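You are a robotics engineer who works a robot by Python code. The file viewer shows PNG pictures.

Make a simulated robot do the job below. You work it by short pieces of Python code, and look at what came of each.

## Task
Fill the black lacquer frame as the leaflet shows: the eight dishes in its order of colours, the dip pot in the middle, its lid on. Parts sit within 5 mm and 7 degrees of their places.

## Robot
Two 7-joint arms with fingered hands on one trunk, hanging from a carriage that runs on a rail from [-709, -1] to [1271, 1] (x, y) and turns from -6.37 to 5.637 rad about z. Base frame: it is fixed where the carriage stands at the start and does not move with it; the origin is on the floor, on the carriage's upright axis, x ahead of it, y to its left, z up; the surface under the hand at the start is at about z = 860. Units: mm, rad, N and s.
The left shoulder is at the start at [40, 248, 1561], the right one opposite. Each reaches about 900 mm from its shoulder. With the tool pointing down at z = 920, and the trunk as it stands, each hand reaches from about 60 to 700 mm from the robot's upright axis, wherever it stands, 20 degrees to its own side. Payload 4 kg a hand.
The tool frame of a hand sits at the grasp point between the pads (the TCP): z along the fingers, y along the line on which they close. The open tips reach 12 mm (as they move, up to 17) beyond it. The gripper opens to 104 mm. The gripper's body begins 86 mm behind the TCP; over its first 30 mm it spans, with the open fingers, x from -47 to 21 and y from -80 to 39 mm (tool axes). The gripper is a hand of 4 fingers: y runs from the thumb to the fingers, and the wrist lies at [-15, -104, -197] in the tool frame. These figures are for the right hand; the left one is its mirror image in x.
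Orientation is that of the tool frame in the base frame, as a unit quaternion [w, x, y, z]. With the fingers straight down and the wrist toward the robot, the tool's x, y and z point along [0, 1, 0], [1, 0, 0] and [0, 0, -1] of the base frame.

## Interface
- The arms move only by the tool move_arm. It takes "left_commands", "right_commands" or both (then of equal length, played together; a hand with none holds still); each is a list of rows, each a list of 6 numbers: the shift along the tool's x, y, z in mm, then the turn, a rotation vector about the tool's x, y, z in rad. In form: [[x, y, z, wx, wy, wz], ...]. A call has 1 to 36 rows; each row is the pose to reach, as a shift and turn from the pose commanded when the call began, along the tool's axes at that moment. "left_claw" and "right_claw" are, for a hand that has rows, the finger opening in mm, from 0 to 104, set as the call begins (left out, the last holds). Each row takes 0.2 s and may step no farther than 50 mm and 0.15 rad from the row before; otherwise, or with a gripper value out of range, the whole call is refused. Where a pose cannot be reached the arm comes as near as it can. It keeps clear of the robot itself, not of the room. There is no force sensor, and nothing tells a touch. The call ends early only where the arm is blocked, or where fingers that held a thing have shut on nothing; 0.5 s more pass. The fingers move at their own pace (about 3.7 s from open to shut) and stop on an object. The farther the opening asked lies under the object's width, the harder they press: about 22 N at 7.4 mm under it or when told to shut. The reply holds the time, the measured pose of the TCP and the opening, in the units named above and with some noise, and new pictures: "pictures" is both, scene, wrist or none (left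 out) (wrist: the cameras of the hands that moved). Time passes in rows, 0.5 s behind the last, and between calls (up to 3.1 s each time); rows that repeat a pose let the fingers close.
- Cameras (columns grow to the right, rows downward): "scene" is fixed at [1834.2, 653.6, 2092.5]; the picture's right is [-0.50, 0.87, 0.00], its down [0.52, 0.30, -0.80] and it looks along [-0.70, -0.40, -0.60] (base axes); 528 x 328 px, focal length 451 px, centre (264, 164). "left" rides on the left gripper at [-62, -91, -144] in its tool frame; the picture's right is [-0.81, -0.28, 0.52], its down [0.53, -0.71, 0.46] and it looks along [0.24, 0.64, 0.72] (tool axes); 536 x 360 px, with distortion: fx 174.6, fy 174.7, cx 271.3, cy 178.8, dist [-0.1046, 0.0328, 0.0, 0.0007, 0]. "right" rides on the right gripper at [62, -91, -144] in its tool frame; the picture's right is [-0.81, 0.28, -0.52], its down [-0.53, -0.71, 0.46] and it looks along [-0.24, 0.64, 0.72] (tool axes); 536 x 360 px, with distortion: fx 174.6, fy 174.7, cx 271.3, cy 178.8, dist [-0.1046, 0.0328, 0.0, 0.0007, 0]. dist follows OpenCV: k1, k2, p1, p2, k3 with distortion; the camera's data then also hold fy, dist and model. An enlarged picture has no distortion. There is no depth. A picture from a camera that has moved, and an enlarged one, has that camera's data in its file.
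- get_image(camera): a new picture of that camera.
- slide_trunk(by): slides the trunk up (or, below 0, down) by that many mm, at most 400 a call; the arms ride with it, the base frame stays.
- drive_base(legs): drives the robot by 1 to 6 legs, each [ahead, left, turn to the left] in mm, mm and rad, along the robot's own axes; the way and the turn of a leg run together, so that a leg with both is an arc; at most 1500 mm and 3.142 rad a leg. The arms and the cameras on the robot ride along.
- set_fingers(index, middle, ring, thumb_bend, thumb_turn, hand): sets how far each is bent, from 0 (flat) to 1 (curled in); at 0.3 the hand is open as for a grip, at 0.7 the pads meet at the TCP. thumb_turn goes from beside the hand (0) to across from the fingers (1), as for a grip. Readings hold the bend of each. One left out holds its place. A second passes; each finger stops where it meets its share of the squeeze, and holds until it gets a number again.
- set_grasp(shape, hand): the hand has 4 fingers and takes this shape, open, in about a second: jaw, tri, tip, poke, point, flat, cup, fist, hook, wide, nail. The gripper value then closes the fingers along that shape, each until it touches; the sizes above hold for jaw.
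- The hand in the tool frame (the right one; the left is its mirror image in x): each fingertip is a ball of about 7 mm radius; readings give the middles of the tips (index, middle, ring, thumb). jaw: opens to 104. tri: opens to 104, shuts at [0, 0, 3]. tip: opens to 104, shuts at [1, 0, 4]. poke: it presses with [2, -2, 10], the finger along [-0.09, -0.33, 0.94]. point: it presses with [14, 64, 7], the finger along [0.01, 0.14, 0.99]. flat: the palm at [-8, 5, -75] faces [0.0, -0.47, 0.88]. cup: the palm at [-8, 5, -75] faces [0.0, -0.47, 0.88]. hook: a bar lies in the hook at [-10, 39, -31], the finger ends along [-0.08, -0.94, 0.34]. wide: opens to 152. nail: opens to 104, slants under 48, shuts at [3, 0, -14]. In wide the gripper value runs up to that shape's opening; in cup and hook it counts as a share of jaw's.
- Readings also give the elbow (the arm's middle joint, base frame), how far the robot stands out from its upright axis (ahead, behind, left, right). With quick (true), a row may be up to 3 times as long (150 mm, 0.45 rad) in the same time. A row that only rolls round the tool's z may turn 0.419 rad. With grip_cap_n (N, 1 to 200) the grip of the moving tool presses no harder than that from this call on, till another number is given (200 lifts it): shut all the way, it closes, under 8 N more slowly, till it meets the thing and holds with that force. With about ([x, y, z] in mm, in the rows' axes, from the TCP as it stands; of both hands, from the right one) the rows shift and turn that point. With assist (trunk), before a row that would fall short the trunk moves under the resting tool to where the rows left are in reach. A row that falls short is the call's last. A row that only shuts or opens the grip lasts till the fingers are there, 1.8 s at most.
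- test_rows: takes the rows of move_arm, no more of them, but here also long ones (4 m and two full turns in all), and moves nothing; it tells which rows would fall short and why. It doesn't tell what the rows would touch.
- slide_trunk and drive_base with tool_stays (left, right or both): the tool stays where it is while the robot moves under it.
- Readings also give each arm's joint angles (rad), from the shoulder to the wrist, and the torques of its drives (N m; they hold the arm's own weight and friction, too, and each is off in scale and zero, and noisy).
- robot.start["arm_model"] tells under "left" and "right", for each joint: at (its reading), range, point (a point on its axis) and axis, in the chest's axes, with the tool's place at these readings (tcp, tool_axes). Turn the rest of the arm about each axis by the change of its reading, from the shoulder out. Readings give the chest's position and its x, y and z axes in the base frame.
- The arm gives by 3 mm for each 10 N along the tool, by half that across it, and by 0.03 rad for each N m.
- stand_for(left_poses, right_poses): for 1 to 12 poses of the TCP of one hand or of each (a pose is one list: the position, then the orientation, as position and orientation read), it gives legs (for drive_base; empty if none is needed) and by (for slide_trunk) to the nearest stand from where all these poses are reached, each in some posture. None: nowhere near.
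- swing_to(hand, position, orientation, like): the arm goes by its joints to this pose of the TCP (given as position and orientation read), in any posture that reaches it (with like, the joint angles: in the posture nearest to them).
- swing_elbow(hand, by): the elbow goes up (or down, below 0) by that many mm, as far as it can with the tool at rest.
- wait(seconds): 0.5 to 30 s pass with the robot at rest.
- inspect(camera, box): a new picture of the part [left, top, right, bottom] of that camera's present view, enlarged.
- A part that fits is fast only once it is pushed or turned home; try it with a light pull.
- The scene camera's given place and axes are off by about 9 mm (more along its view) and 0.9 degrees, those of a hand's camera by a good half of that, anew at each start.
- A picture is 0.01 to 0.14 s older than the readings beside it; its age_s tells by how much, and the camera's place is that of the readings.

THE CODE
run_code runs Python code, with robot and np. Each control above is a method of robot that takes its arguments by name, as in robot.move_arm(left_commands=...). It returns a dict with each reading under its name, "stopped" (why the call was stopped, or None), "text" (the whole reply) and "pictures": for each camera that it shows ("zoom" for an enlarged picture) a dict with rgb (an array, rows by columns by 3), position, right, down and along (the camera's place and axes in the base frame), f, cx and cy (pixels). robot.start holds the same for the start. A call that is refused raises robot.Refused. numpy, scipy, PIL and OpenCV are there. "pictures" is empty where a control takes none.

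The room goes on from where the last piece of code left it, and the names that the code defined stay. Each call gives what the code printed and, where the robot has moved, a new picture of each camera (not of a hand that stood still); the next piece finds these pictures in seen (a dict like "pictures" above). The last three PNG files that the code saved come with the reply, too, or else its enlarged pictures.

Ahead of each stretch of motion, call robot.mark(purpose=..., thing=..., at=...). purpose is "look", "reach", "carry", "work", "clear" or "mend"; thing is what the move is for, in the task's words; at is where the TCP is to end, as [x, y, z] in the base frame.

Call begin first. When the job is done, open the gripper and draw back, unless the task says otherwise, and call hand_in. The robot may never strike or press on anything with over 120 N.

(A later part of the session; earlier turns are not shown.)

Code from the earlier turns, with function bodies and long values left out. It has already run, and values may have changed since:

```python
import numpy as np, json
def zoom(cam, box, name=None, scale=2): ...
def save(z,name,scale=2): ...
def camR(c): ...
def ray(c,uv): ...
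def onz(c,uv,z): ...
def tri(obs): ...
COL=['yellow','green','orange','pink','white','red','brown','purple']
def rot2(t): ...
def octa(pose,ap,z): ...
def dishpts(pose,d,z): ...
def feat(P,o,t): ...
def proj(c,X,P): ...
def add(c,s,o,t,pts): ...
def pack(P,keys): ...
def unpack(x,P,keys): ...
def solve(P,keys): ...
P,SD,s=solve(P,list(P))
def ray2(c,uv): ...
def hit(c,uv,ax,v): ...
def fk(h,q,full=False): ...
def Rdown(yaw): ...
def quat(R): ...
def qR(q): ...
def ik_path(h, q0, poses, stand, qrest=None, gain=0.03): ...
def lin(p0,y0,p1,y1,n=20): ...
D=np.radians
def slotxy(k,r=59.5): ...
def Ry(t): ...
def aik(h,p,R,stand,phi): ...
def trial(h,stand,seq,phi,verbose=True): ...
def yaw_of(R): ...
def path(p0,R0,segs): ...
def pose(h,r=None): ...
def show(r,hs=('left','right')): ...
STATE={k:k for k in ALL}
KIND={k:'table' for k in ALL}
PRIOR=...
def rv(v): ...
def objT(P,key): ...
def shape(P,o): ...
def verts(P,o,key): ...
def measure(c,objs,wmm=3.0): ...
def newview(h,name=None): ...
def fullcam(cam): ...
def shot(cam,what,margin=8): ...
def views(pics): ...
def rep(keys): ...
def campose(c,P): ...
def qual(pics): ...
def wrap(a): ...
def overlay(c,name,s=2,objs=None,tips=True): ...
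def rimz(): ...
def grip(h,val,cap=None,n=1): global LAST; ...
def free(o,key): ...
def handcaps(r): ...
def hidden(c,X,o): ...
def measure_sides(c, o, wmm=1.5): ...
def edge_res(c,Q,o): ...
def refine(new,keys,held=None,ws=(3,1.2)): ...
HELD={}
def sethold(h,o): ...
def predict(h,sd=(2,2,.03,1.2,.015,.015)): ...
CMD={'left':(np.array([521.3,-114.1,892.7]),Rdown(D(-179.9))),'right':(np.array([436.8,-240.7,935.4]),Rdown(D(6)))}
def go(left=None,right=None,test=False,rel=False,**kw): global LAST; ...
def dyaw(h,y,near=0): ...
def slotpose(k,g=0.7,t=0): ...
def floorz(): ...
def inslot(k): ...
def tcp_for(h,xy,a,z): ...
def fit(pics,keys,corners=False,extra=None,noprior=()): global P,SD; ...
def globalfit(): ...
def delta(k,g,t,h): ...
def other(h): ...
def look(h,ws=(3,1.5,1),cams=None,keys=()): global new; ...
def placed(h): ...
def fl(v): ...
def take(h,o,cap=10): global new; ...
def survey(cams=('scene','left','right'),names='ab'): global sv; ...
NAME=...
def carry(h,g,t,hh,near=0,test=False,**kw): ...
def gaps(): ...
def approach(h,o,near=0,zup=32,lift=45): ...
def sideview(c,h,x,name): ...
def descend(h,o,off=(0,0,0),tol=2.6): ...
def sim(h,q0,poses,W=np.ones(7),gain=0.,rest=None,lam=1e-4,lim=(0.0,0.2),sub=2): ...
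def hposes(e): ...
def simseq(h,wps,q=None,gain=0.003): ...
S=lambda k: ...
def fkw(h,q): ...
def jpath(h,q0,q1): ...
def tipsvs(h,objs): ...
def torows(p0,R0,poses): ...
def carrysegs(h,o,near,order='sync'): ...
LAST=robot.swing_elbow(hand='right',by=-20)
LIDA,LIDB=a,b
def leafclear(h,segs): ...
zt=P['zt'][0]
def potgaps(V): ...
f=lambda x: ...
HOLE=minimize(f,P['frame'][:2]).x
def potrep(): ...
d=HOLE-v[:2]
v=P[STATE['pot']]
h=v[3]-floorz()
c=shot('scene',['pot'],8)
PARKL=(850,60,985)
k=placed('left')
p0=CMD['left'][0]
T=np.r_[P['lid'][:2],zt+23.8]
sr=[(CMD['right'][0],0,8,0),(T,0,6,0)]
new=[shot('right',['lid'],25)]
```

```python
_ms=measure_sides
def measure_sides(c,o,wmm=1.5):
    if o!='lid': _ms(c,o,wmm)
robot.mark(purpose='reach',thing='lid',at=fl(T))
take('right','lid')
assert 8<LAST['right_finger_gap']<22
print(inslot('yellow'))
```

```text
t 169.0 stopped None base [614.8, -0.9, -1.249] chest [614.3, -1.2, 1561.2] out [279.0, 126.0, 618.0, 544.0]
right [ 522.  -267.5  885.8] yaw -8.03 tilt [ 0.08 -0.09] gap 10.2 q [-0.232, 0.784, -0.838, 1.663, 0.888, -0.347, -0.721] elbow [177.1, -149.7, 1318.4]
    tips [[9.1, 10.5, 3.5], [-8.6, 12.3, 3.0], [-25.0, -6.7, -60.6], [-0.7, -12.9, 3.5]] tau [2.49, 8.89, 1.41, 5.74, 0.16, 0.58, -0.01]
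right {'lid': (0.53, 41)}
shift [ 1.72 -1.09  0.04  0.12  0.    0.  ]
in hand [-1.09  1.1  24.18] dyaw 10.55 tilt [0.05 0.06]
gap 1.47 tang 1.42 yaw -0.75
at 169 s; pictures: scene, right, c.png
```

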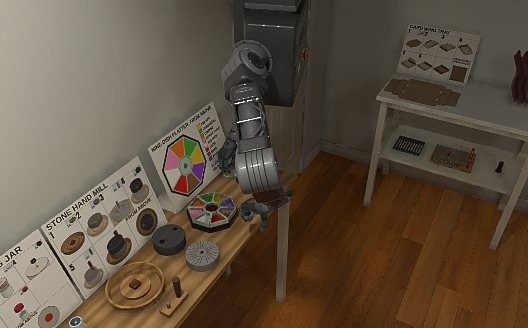

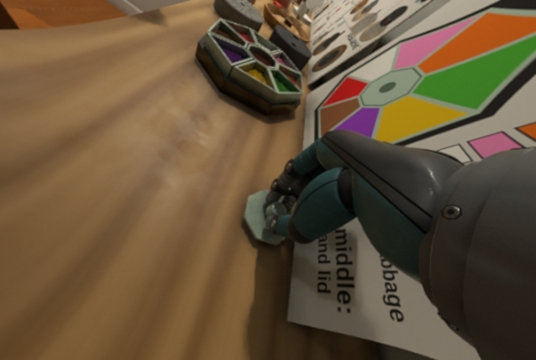

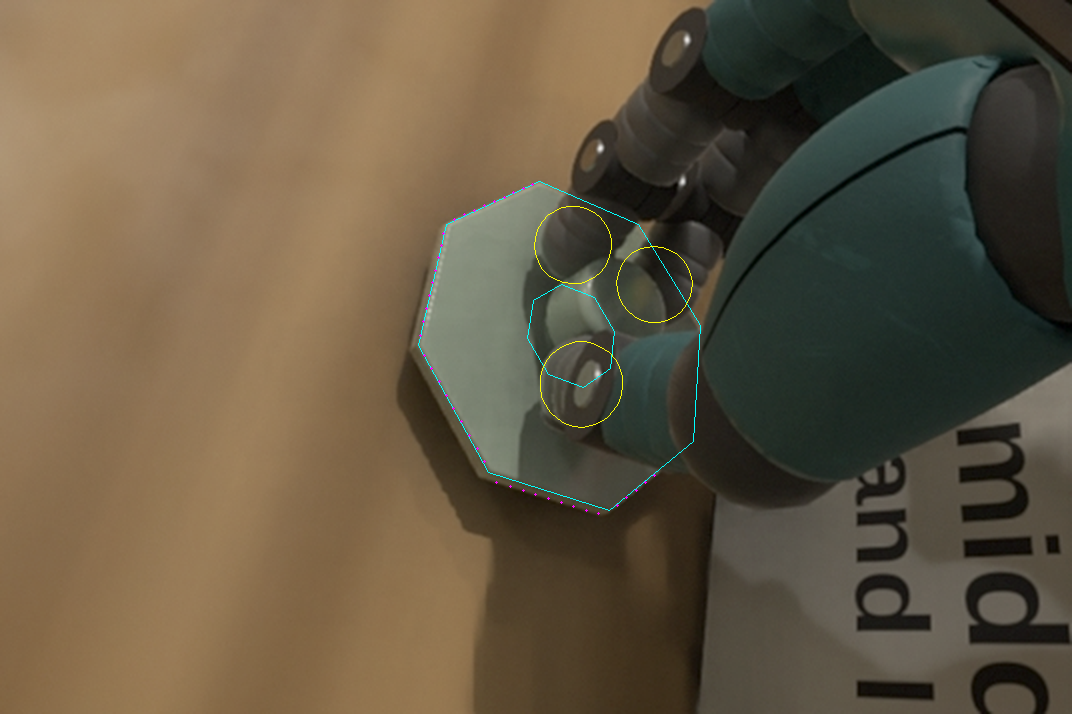

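```python
pp=P[STATE['pot']];POTZ=floorz()+P['potd'][1]
T,y=tcp_for('right',pp[:2],pp[2],POTZ+5);p0=CMD['right'][0];top=p0[2]+60
robot.mark(purpose='carry',thing='lid',at=fl(T-[0,0,10]))
go(right=[((p0[0],p0[1]+10,top),0,6,0),((T[0],T[1],top),dyaw('right',y),11,2),(T,0,4,1.5)])
look('right',(4,1.5,1))
def lidrep():
    v=P[STATE['lid']];pp=P[STATE['pot']];print('lid off',v[:2]-pp[:2],'yaw %.2f'%np.degrees(wrap(v[2]-pp[2])),'foot over rim %.2f'%(v[3]-POTZ),'tilt',np.degrees(v[4:]))
lidrep()
LP=[shot(c,['lid','pot'],m) for c,m in (('right',10),('scene',5),('left',4))]
for c,n in zip(LP,'abc'): overlay(c,n+'.png',objs=['lid'],tips=False)
```

```text
t 173.1 stopped None base [614.8, -0.9, -1.249] chest [615.5, 0.7, 1561.1] out [278.0, 126.0, 618.0, 334.0]
right [ 781.  -179.4  930.3] yaw -4.37 tilt [ 0.24 -0.09] gap 9.4 q [-0.229, 0.113, -0.855, 1.573, 0.159, -0.735, -0.433] elbow [364.1, -69.3, 1240.7]
    tips [[9.1, 10.5, 3.5], [-9.0, 11.8, 2.4], [-26.2, -3.3, -65.9], [-0.7, -12.9, 3.5]] tau [1.84, -6.01, -1.07, 7.89, 0.28, 0.75, -0.01]
  err right [ 0.74  0.49 -1.45] [-0.07  0.25 -0.02]
lid_67 [ 781.18 -181.13    0.1   906.66    0.      0.03] +- [0.17 0.17 0.01 0.24 0.01 0.01] yaw 5.65
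v67right [-0.98  1.15 -0.    0.73 -1.52  1.29] +- [0.2  0.25 0.16 1.37 1.09 0.65] 
v67left [ 0.81  0.31  0.38 -0.77 -1.54  2.33] +- [0.43 0.28 0.43 0.87 1.15 0.84] 
right {'yellow': (0.38, 37), 'green': (0.69, 14), 'white': (0.14, 40), 'red': (0.4, 90), 'brown': (0.6, 109), 'purple': (0.49, 74), 'lid': (0.37, 40), 'frame': (1.03, 3)}
right {'yellow': (0.19, 138), 'green': (0.27, 86), 'white': (0.12, 88), 'red': (0.25, 154), 'brown': (0.28, 153), 'purple': (0.07, 154), 'lid': (0.39, 40), 'frame': (0.65, 87)}
scene {'yellow': (0.13, 87), 'green': (0.14, 15), 'orange': (0.13, 108), 'pink': (0.17, 153), 'white': (0.2, 154), 'red': (0.21, 154), 'brown': (0.16, 154), 'purple': (0.17, 146), 'pot': (0.1, 32), 'lid': (0.36, 48), 'frame': (0.31, 116)}
left {'yellow': (0.15, 122), 'green': (0.15, 48), 'orange': (0.19, 52), 'pink': (0.27, 38), 'white': (0.19, 12), 'red': (0.26, 69), 'brown': (0.11, 154), 'purple': (0.18, 154), 'pot': (0.18, 46), 'lid': (0.39, 50), 'frame': (0.08, 56)}
in hand [-1.68  0.41 23.64] dyaw 10.02 tilt [0.   1.75]
lid off [-0.09 -0.07] yaw -0.55 foot over rim 4.09 tilt [0.   1.75]
at 173 s; pictures: scene, right, a.png, b.png, c.png
```

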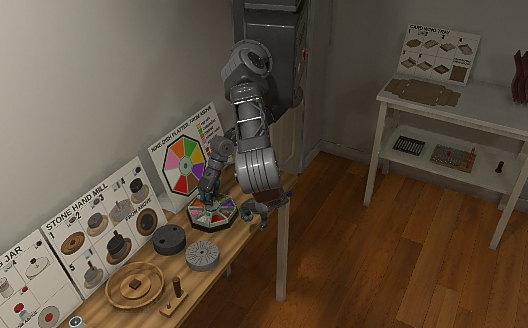

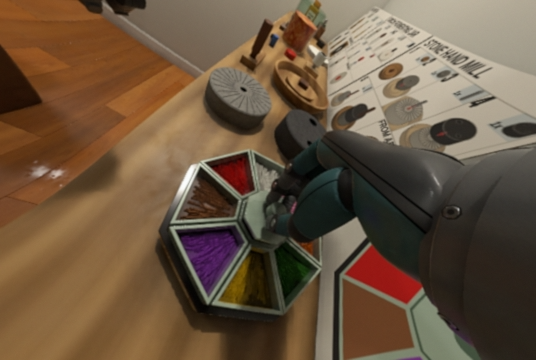

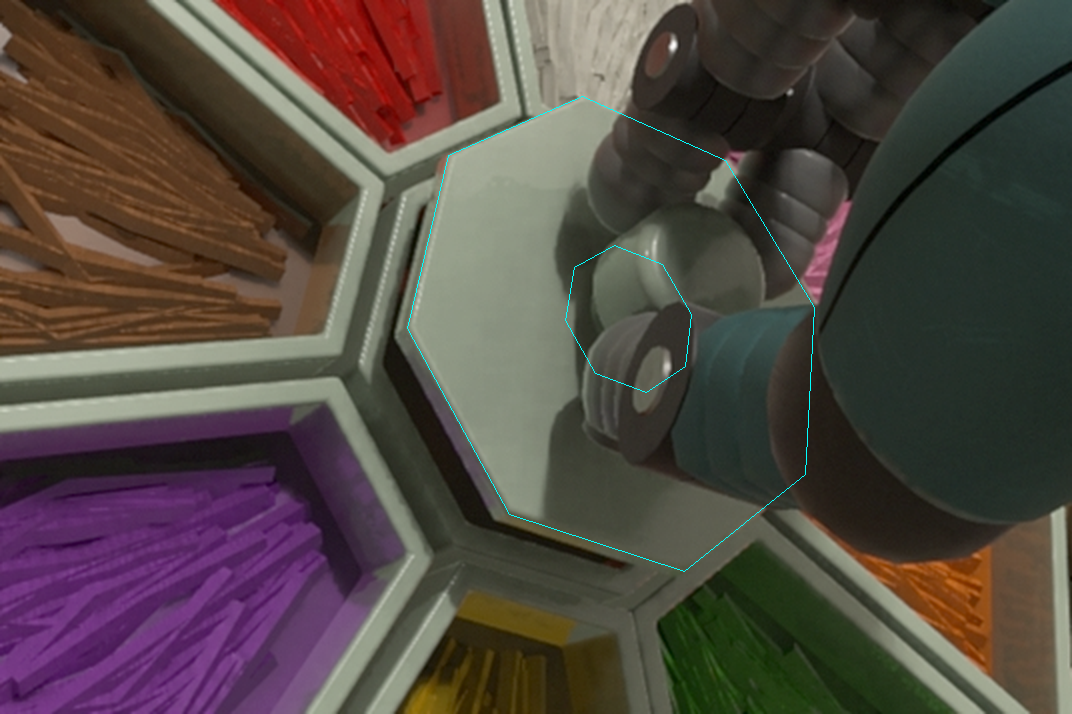

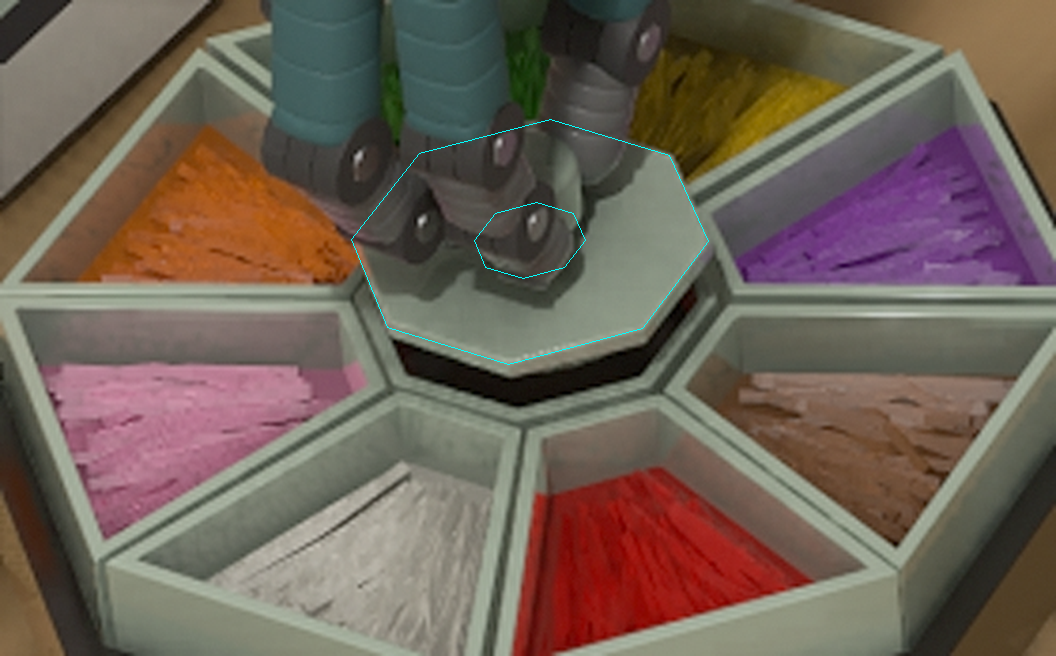

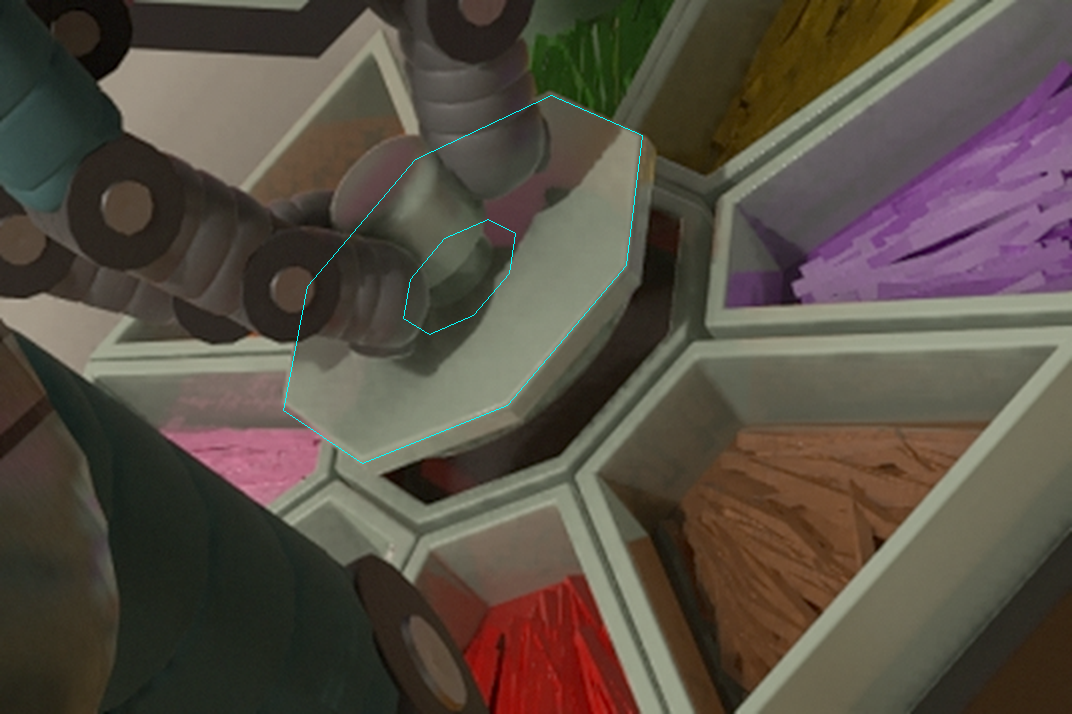

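```python
def thick(c,top,bot,z):
    X=hit(c,np.array(top)/2,2,z);ts=np.arange(0,8,.05);u=proj(c,X-np.outer(ts,[0,0,1]),P);return ts[np.linalg.norm(u-np.array(bot)/2,axis=1).argmin()]
th=[thick(LIDA,(745,541),(744,578),zt+9.2),thick(LIDA,(941,486),(945,517),zt+9.2),thick(LIDB,(769,250),(780,269),zt+9.2)];print(th,P['lidd'])
plug=P['lidd'][1]-np.mean(th);v=P[STATE['lid']];dz=POTZ-plug-v[3];print(plug,dz);assert 4.5<plug<7
go(right=[((*(pp[:2]-v[:2]),dz-0.8),D(0.4),4,0)],rel=True)
look('right',(3,1.5,1));lidrep()
LP=[shot(c,['lid','pot'],m) for c,m in (('right',10),('scene',5),('left',4))]
for c,n in zip(LP,'abc'): overlay(c,n+'.png',objs=[],tips=False)
```

```text
[np.float64(4.15), np.float64(3.7), np.float64(2.6)] [28.85  9.31 26.67]
5.82661755583789 -9.91940702663885
t 174.4 stopped None base [614.8, -0.9, -1.249] chest [615.5, 0.7, 1561.1] out [277.0, 126.0, 618.0, 335.0]
right [ 780.2 -180.1  921.6] yaw -3.65 tilt [ 0.16 -0.17] gap 9.9 q [-0.213, 0.112, -0.862, 1.534, 0.176, -0.707, -0.445] elbow [365.9, -75.4, 1239.5]
    tips [[9.1, 10.5, 3.5], [-9.0, 11.8, 2.4], [-26.2, -3.3, -65.9], [-0.7, -12.9, 3.5]] tau [1.39, -5.49, -1.06, 7.72, 0.27, 0.61, 0.0]
  err right [-0.15 -0.28  0.57] [-0.16  0.17  0.31]
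lid_68 [ 781.45 -180.58    0.1   897.51   -0.01    0.01] +- [0.15 0.16 0.01 0.21 0.01 0.01] yaw 5.63
v68right [-0.81 -0.08  0.14 -1.01 -0.68  1.18] +- [0.2  0.24 0.16 1.36 1.15 0.64] 
v68left [ 0.97  0.14  0.27 -0.78 -1.35  1.82] +- [0.42 0.28 0.46 0.99 1.21 0.85] 
right {'yellow': (0.36, 45), 'green': (0.65, 28), 'white': (0.16, 24), 'red': (0.35, 78), 'brown': (0.58, 104), 'purple': (0.48, 78), 'lid': (0.25, 38), 'frame': (0.99, 6)}
right {'yellow': (0.17, 130), 'green': (0.34, 95), 'white': (0.15, 84), 'red': (0.24, 154), 'brown': (0.27, 154), 'purple': (0.09, 154), 'lid': (0.24, 39), 'frame': (0.61, 85)}
scene {'yellow': (0.14, 85), 'green': (0.18, 15), 'orange': (0.15, 109), 'pink': (0.17, 151), 'white': (0.19, 153), 'red': (0.21, 154), 'brown': (0.16, 154), 'purple': (0.17, 154), 'lid': (0.11, 48), 'frame': (0.32, 116)}
left {'yellow': (0.16, 121), 'green': (0.12, 54), 'orange': (0.26, 49), 'pink': (0.26, 11), 'white': (0.19, 12), 'red': (0.24, 69), 'brown': (0.11, 154), 'purple': (0.16, 154), 'lid': (0.21, 51), 'frame': (0.09, 56)}
in hand [-0.33  1.34 24.09] dyaw 9.28 tilt [-0.51  0.84]
lid off [0.17 0.48] yaw -0.57 foot over rim -5.06 tilt [-0.51  0.84]
at 174 s; pictures: scene, right, a.png, b.png, c.png
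```

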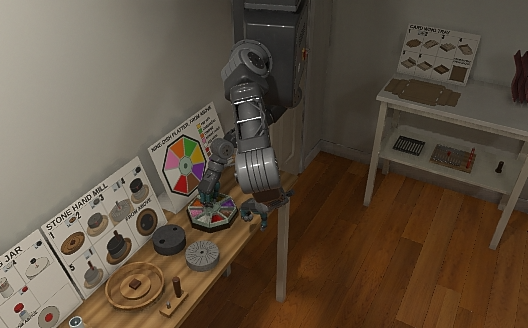

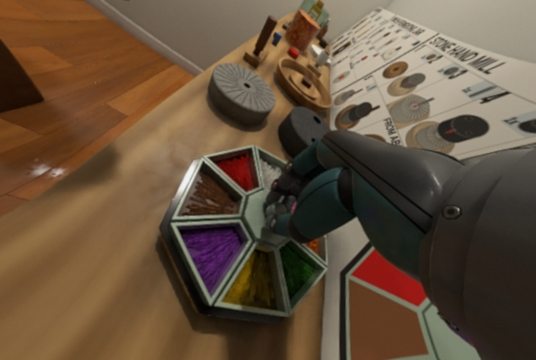

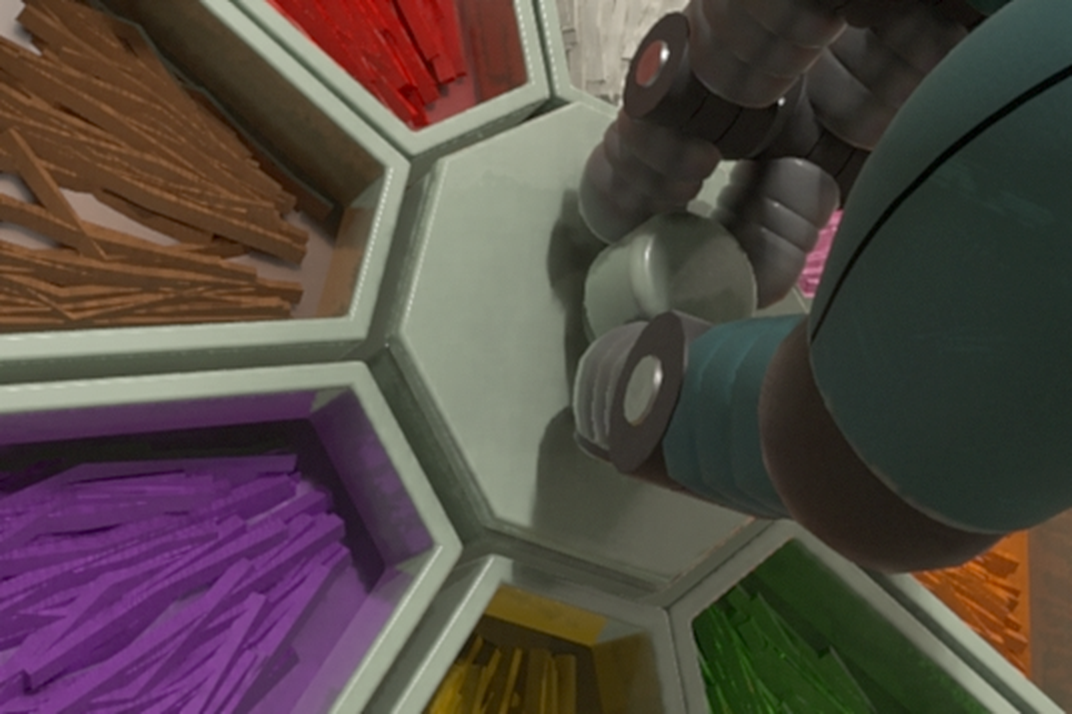

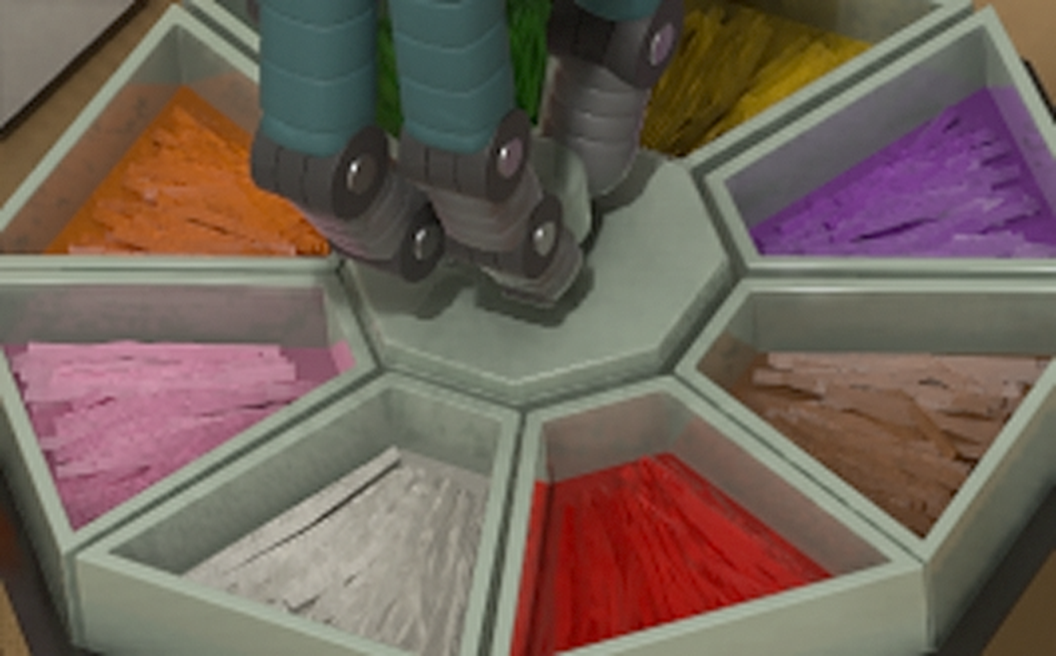

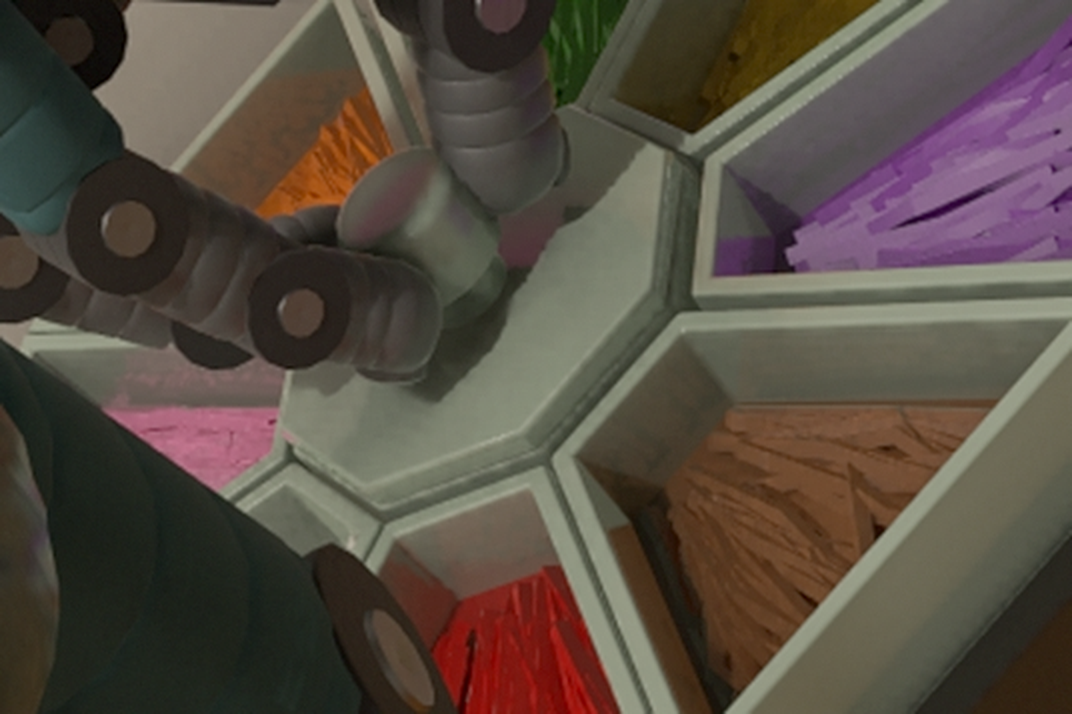

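```python
robot.mark(purpose='work',thing='lid',at=fl(CMD['right'][0]-[0,0,3]))
go(right=[((0,-0.2,-3),0,2,0)],rel=True)
STATE['lid']=STATE['lid'];look('right',(3,1.5,1));lidrep()
LP=[shot(c,['lid','pot'],m) for c,m in (('right',10),('scene',5),('left',4))]
for c,n in zip(LP,'abc'): overlay(c,n+'.png',objs=[],tips=False)
```

```text
t 175.0 stopped None base [614.8, -0.9, -1.249] chest [615.4, 0.7, 1561.3] out [277.0, 126.0, 617.0, 335.0]
right [ 781.4 -179.2  920.4] yaw -3.73 tilt [ 0.16 -0.01] gap 10.5 q [-0.211, 0.11, -0.864, 1.527, 0.18, -0.702, -0.447] elbow [364.1, -76.6, 1239.1]
    tips [[9.1, 10.5, 3.5], [-9.0, 11.8, 2.4], [-26.2, -3.3, -65.9], [-0.7, -12.9, 3.5]] tau [1.42, -4.81, -0.83, 5.36, -0.02, 0.31, -0.06]
  err right [1.05 0.82 2.37] [0.01 0.16 0.23]
lid_69 [ 781.7  -180.67    0.1   897.22   -0.01    0.01] +- [0.15 0.16 0.01 0.21 0.01 0.01] yaw 5.77
v69right [-1.26 -0.58  0.31 -2.16 -0.12  1.24] +- [0.2  0.24 0.16 1.35 1.14 0.64] 
v69left [ 0.95  0.2   0.28 -0.93 -1.31  1.7 ] +- [0.42 0.28 0.47 1.04 1.24 0.91] 
right {'yellow': (0.42, 42), 'green': (0.6, 30), 'white': (0.1, 26), 'red': (0.35, 80), 'brown': (0.59, 105), 'purple': (0.46, 78), 'lid': (0.41, 39), 'frame': (0.92, 6)}
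right {'yellow': (0.15, 131), 'green': (0.33, 94), 'white': (0.2, 84), 'red': (0.22, 154), 'brown': (0.27, 154), 'purple': (0.1, 154), 'lid': (0.22, 38), 'frame': (0.65, 86)}
scene {'yellow': (0.09, 85), 'green': (0.15, 13), 'orange': (0.31, 109), 'pink': (0.16, 152), 'white': (0.28, 152), 'red': (0.22, 154), 'brown': (0.2, 154), 'purple': (0.16, 154), 'lid': (0.11, 48), 'frame': (0.14, 116)}
left {'yellow': (0.15, 137), 'green': (0.18, 53), 'orange': (0.23, 41), 'white': (0.08, 11), 'red': (0.25, 69), 'brown': (0.11, 154), 'purple': (0.18, 154), 'lid': (0.14, 50), 'frame': (0.08, 56)}
in hand [-1.45  0.47 23.18] dyaw 9.50 tilt [-0.37  0.5 ]
lid off [0.43 0.39] yaw -0.43 foot over rim -5.35 tilt [-0.37  0.5 ]
at 175 s; pictures: scene, a.png, b.png, c.png
```

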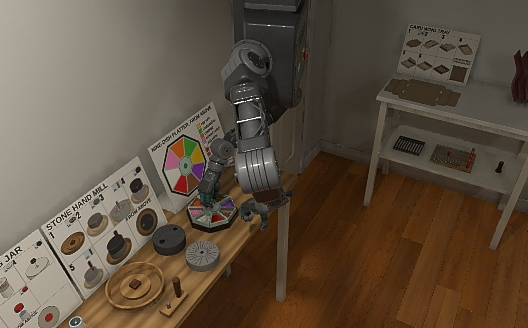

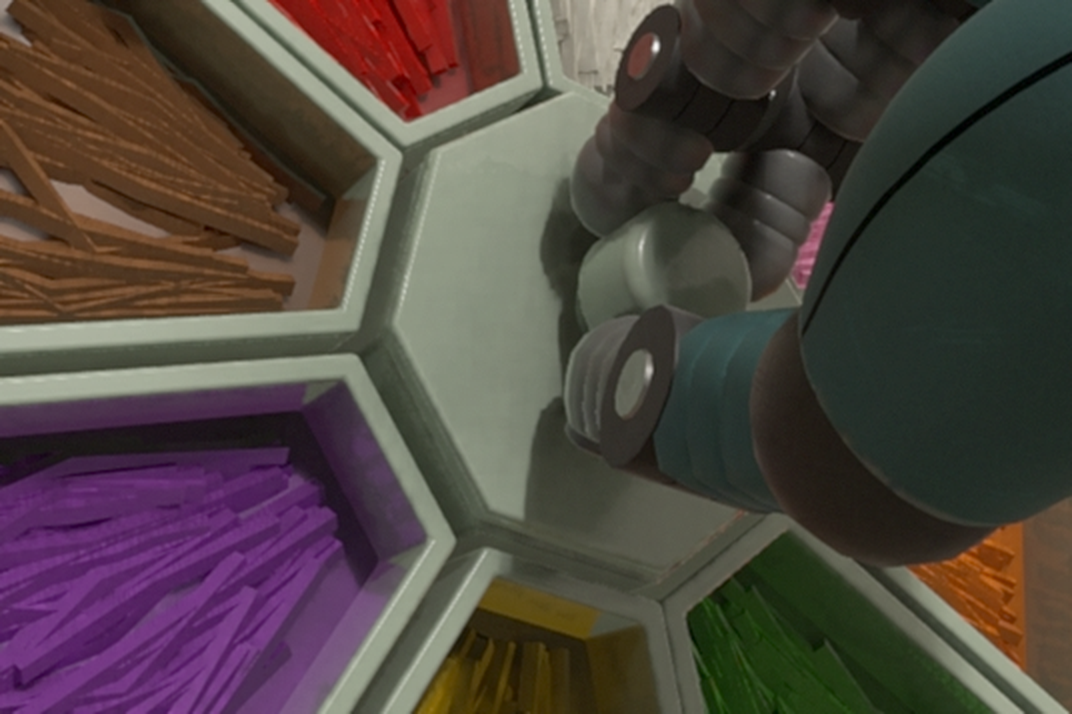

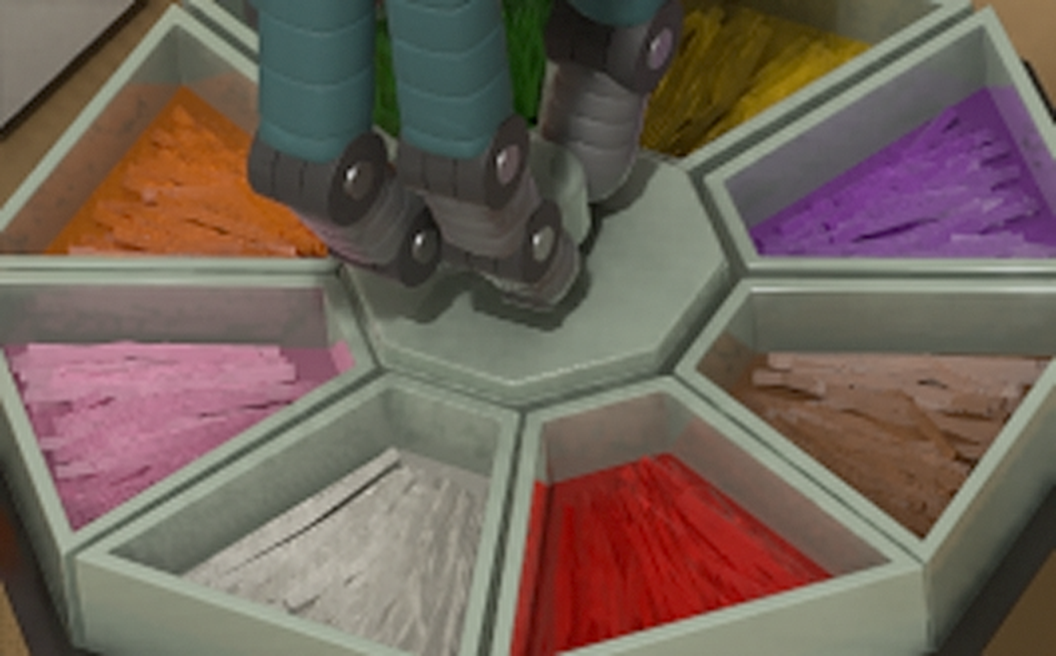

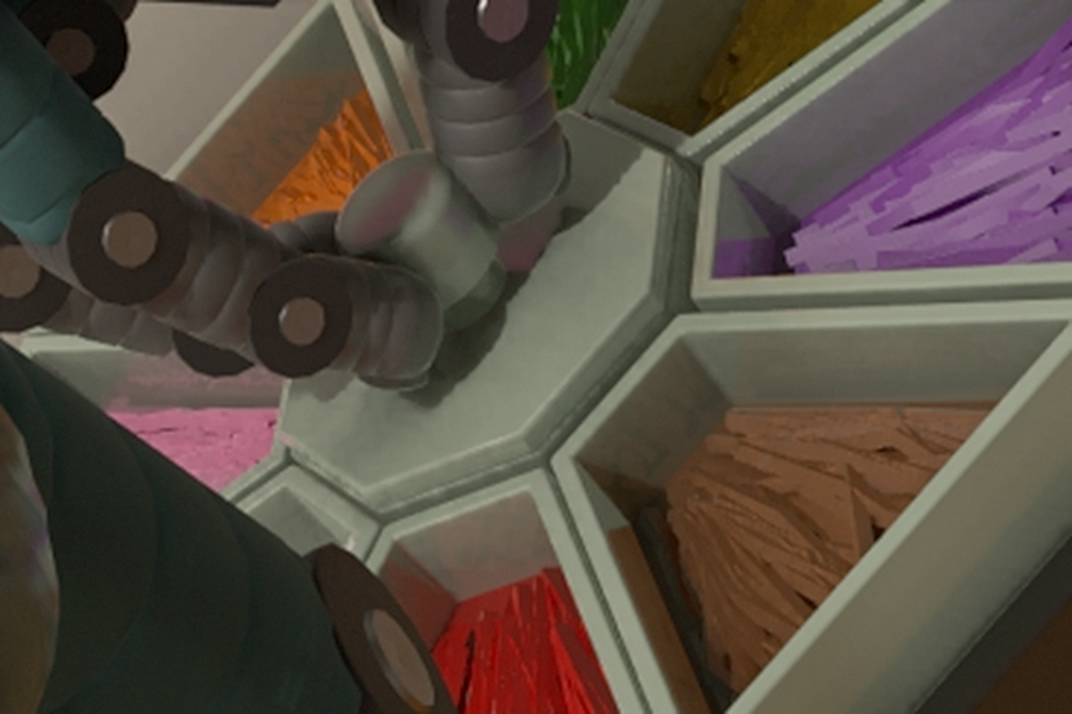

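```python
END=(610,-150,1010)
robot.mark(purpose='clear',thing='lid',at=fl(END))
go(right=[((0,0,2),0,3,0)],rel=True,right_claw=36);HELD.pop('right')
assert LAST['right_finger_gap']>26
p0=CMD['right'][0];sr=[(p0+[0,0,45],0,4,0),(END,0,8,1)]
o_=sim('right',LAST['right_joint angles'],path(*CMD['right'],sr));E=np.array([a[1] for a in o_]);print(o_[-1][0],E[:,1].min());assert E[:,1].min()>-300
go(right=sr,right_claw=80)
k='lid_end';P[k]=P[STATE['lid']].copy();KIND[k]='free';STATE['lid']=k;PRIOR[k]=(P[k].copy(),np.array([3,3,.1,3,.1,.1]))
f0=P['frame'].copy()
sv=[shot(c,['frame',np.r_[P['frame'][:2],floorz()+60]],4) for c in ('scene','left','right')]+[shot(c,['lid'],8) for c in ('left','right')]
refine(sv,[v for v in STATE.values()],None,(2.5,1.2));qual(sv)
for o in COL: print(o,inslot(o))
gaps();print('frame moved',P['frame']-f0,'lid from frame centre',P[k][:2]-P['frame'][:2],np.degrees(wrap(P[k][2]-P['frame'][2])),P[k][3]-POTZ,np.degrees(P[k][4:]))
save(sv[2],'a.png');zoom('scene',[140,100,270,240],'b.png',2);save(sv[0],'c.png')
```

```text
t 176.5 stopped None base [614.8, -0.9, -1.249] chest [615.5, 0.7, 1561.1] out [277.0, 126.0, 618.0, 335.0]
right [ 780.9 -179.1  920.3] yaw -3.73 tilt [ 0.24 -0.09] gap 37.2 q [-0.211, 0.112, -0.864, 1.529, 0.176, -0.703, -0.445] elbow [364.1, -76.6, 1239.1]
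    tips [[9.3, 25.5, 3.4], [-9.3, 24.8, 4.2], [-25.8, -6.3, -55.8], [0.2, -27.0, 2.6]] tau [1.35, -5.67, -0.95, 7.73, 0.18, 0.62, 0.02]
  err right [0.55 0.92 0.27] [-0.07  0.25  0.23]
[-0.57  0.62 -0.72  2.16  0.25 -0.73 -0.39] -72.22939379797036
t 179.2 stopped None base [614.8, -0.9, -1.249] chest [615.3, 0.1, 1560.8] out [270.0, 149.0, 618.0, 510.0]
right [ 610.5 -150.4 1010. ] yaw -3.73 tilt [ 0.24 -0.09] gap 80.3 q [-0.518, 0.661, -0.784, 2.162, 0.22, -0.724, -0.314] elbow [185.0, -62.9, 1316.6]
    tips [[9.2, 47.1, 4.4], [-8.4, 47.0, 3.7], [-24.8, -7.5, -55.4], [-0.5, -47.8, 3.3]] tau [-2.25, 4.0, -0.32, 8.15, 0.08, 0.66, 0.03]
  err right [ 0.5 -0.4  0. ] [-0.07  0.25  0.23]
scene {'yellow': (0.14, 138), 'green': (0.16, 138), 'orange': (0.14, 138), 'pink': (0.18, 153), 'white': (0.18, 154), 'red': (0.18, 154), 'brown': (0.2, 154), 'purple': (0.19, 153), 'lid': (0.5, 70), 'frame': (0.23, 114)}
left {'yellow': (0.17, 154), 'green': (0.2, 137), 'orange': (0.2, 135), 'pink': (0.3, 44), 'white': (0.31, 13), 'red': (0.36, 70), 'brown': (0.18, 154), 'purple': (0.12, 154), 'lid': (0.36, 65), 'frame': (0.13, 61)}
right {'yellow': (0.16, 134), 'green': (0.19, 73), 'orange': (0.11, 46), 'pink': (0.19, 32), 'white': (0.11, 138), 'red': (0.25, 154), 'brown': (0.08, 154), 'purple': (0.08, 154), 'lid': (0.26, 36), 'frame': (0.7, 91)}
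left {'yellow': (0.34, 68), 'green': (0.7, 67), 'orange': (0.22, 133), 'pink': (0.3, 44), 'white': (0.15, 16), 'red': (0.5, 42), 'brown': (0.17, 120), 'purple': (0.21, 90), 'lid': (0.31, 59), 'frame': (0.23, 5)}
right {'yellow': (0.27, 24), 'pink': (0.18, 32), 'white': (0.21, 62), 'red': (0.44, 56), 'brown': (0.43, 74), 'purple': (0.36, 90), 'lid': (0.18, 35)}
yellow gap 1.61 tang 1.50 yaw -0.75
green gap 0.63 tang 0.56 yaw -0.22
orange gap 1.15 tang 0.66 yaw 0.11
pink gap 0.75 tang 0.14 yaw -0.30
white gap 1.01 tang 0.55 yaw -1.07
red gap 0.26 tang 0.12 yaw 0.17
brown gap 1.04 tang -0.84 yaw -0.10
purple gap 0.79 tang 0.06 yaw -0.06
gaps ['yellow|green 0.2 0.9', 'green|orange 1.4 1.9', 'orange|pink 1.1 0.8', 'pink|white 2.2 1.4', 'white|red 0.8 2.3', 'red|brown 0.9 0.7', 'brown|purple 2.3 2.4', 'purple|yellow 2.8 2.2']
frame moved [ 0.02 -0.2   0.  ] lid from frame centre [ 0.59 -0.27] -0.7848495310289875 -5.284155843574581 [-0.3  -0.06]
at 179 s; pictures: scene, right, a.png, b.png, c.png
```

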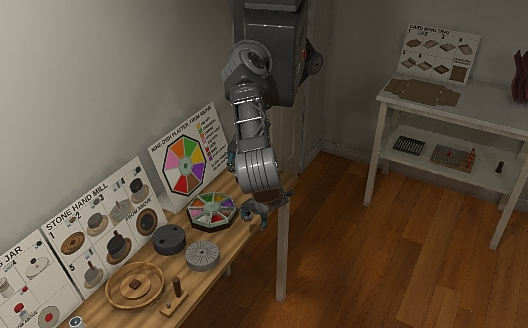

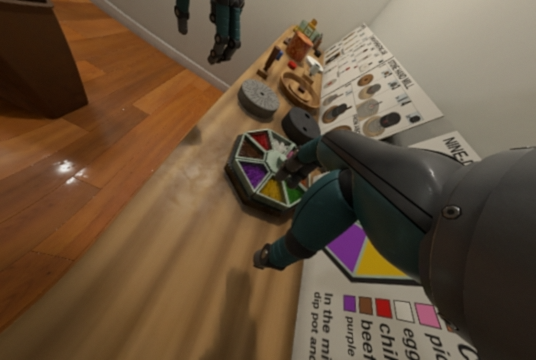

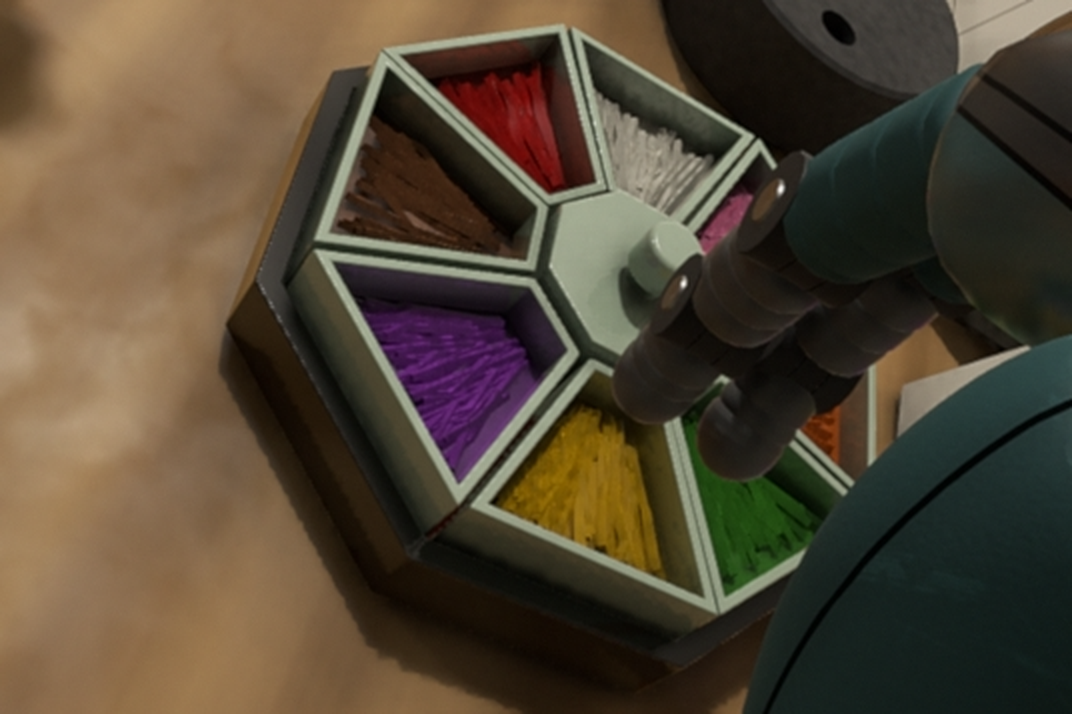

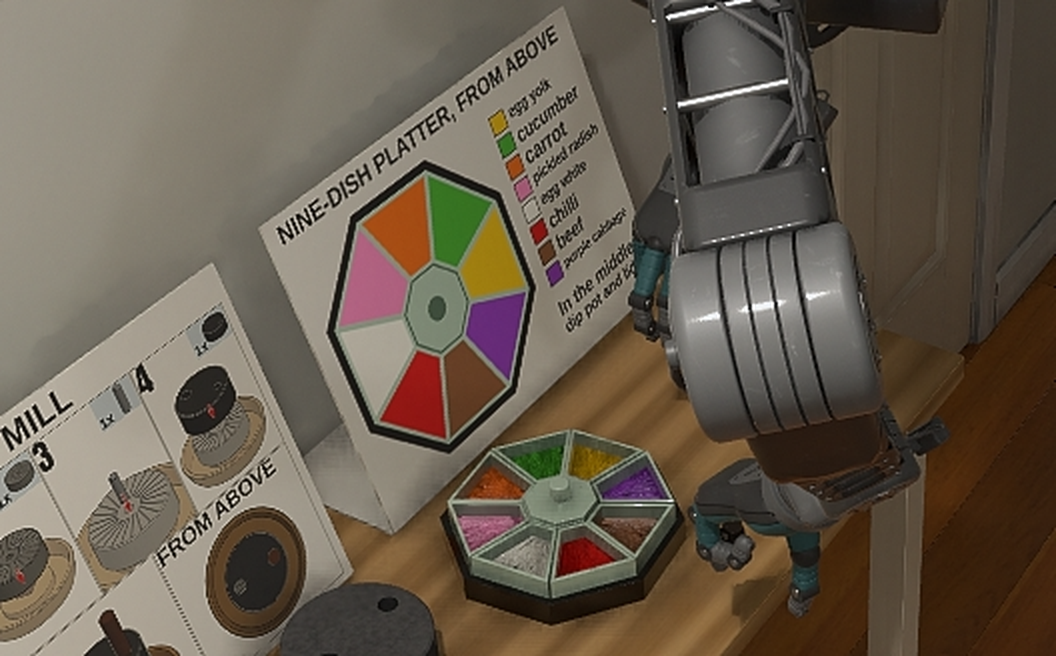

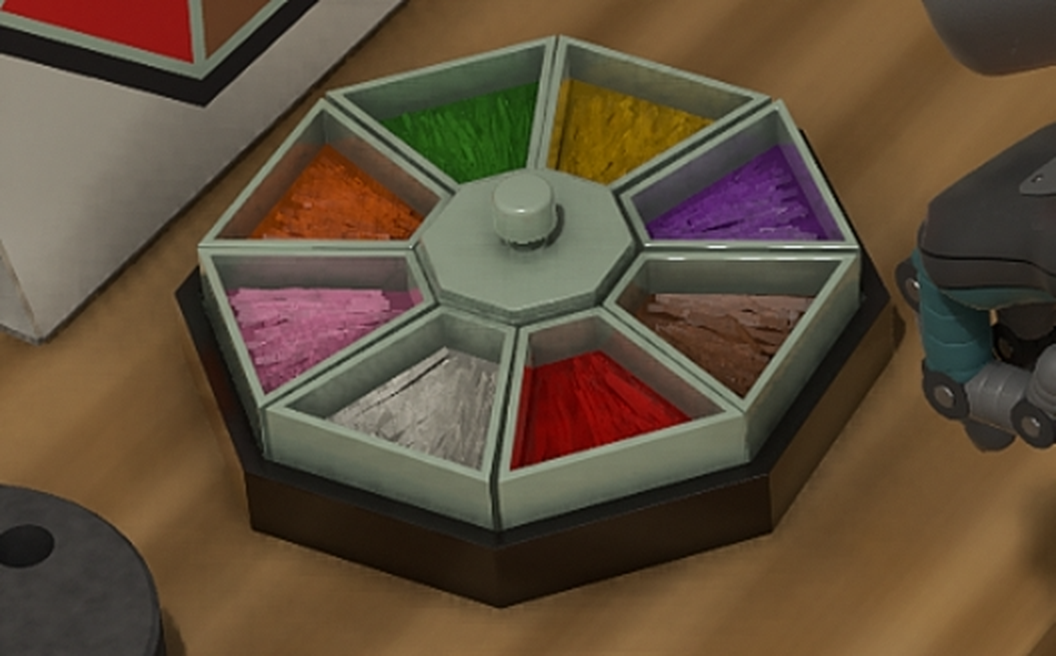

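Request:
hand_in()

```text
Handed in.
```

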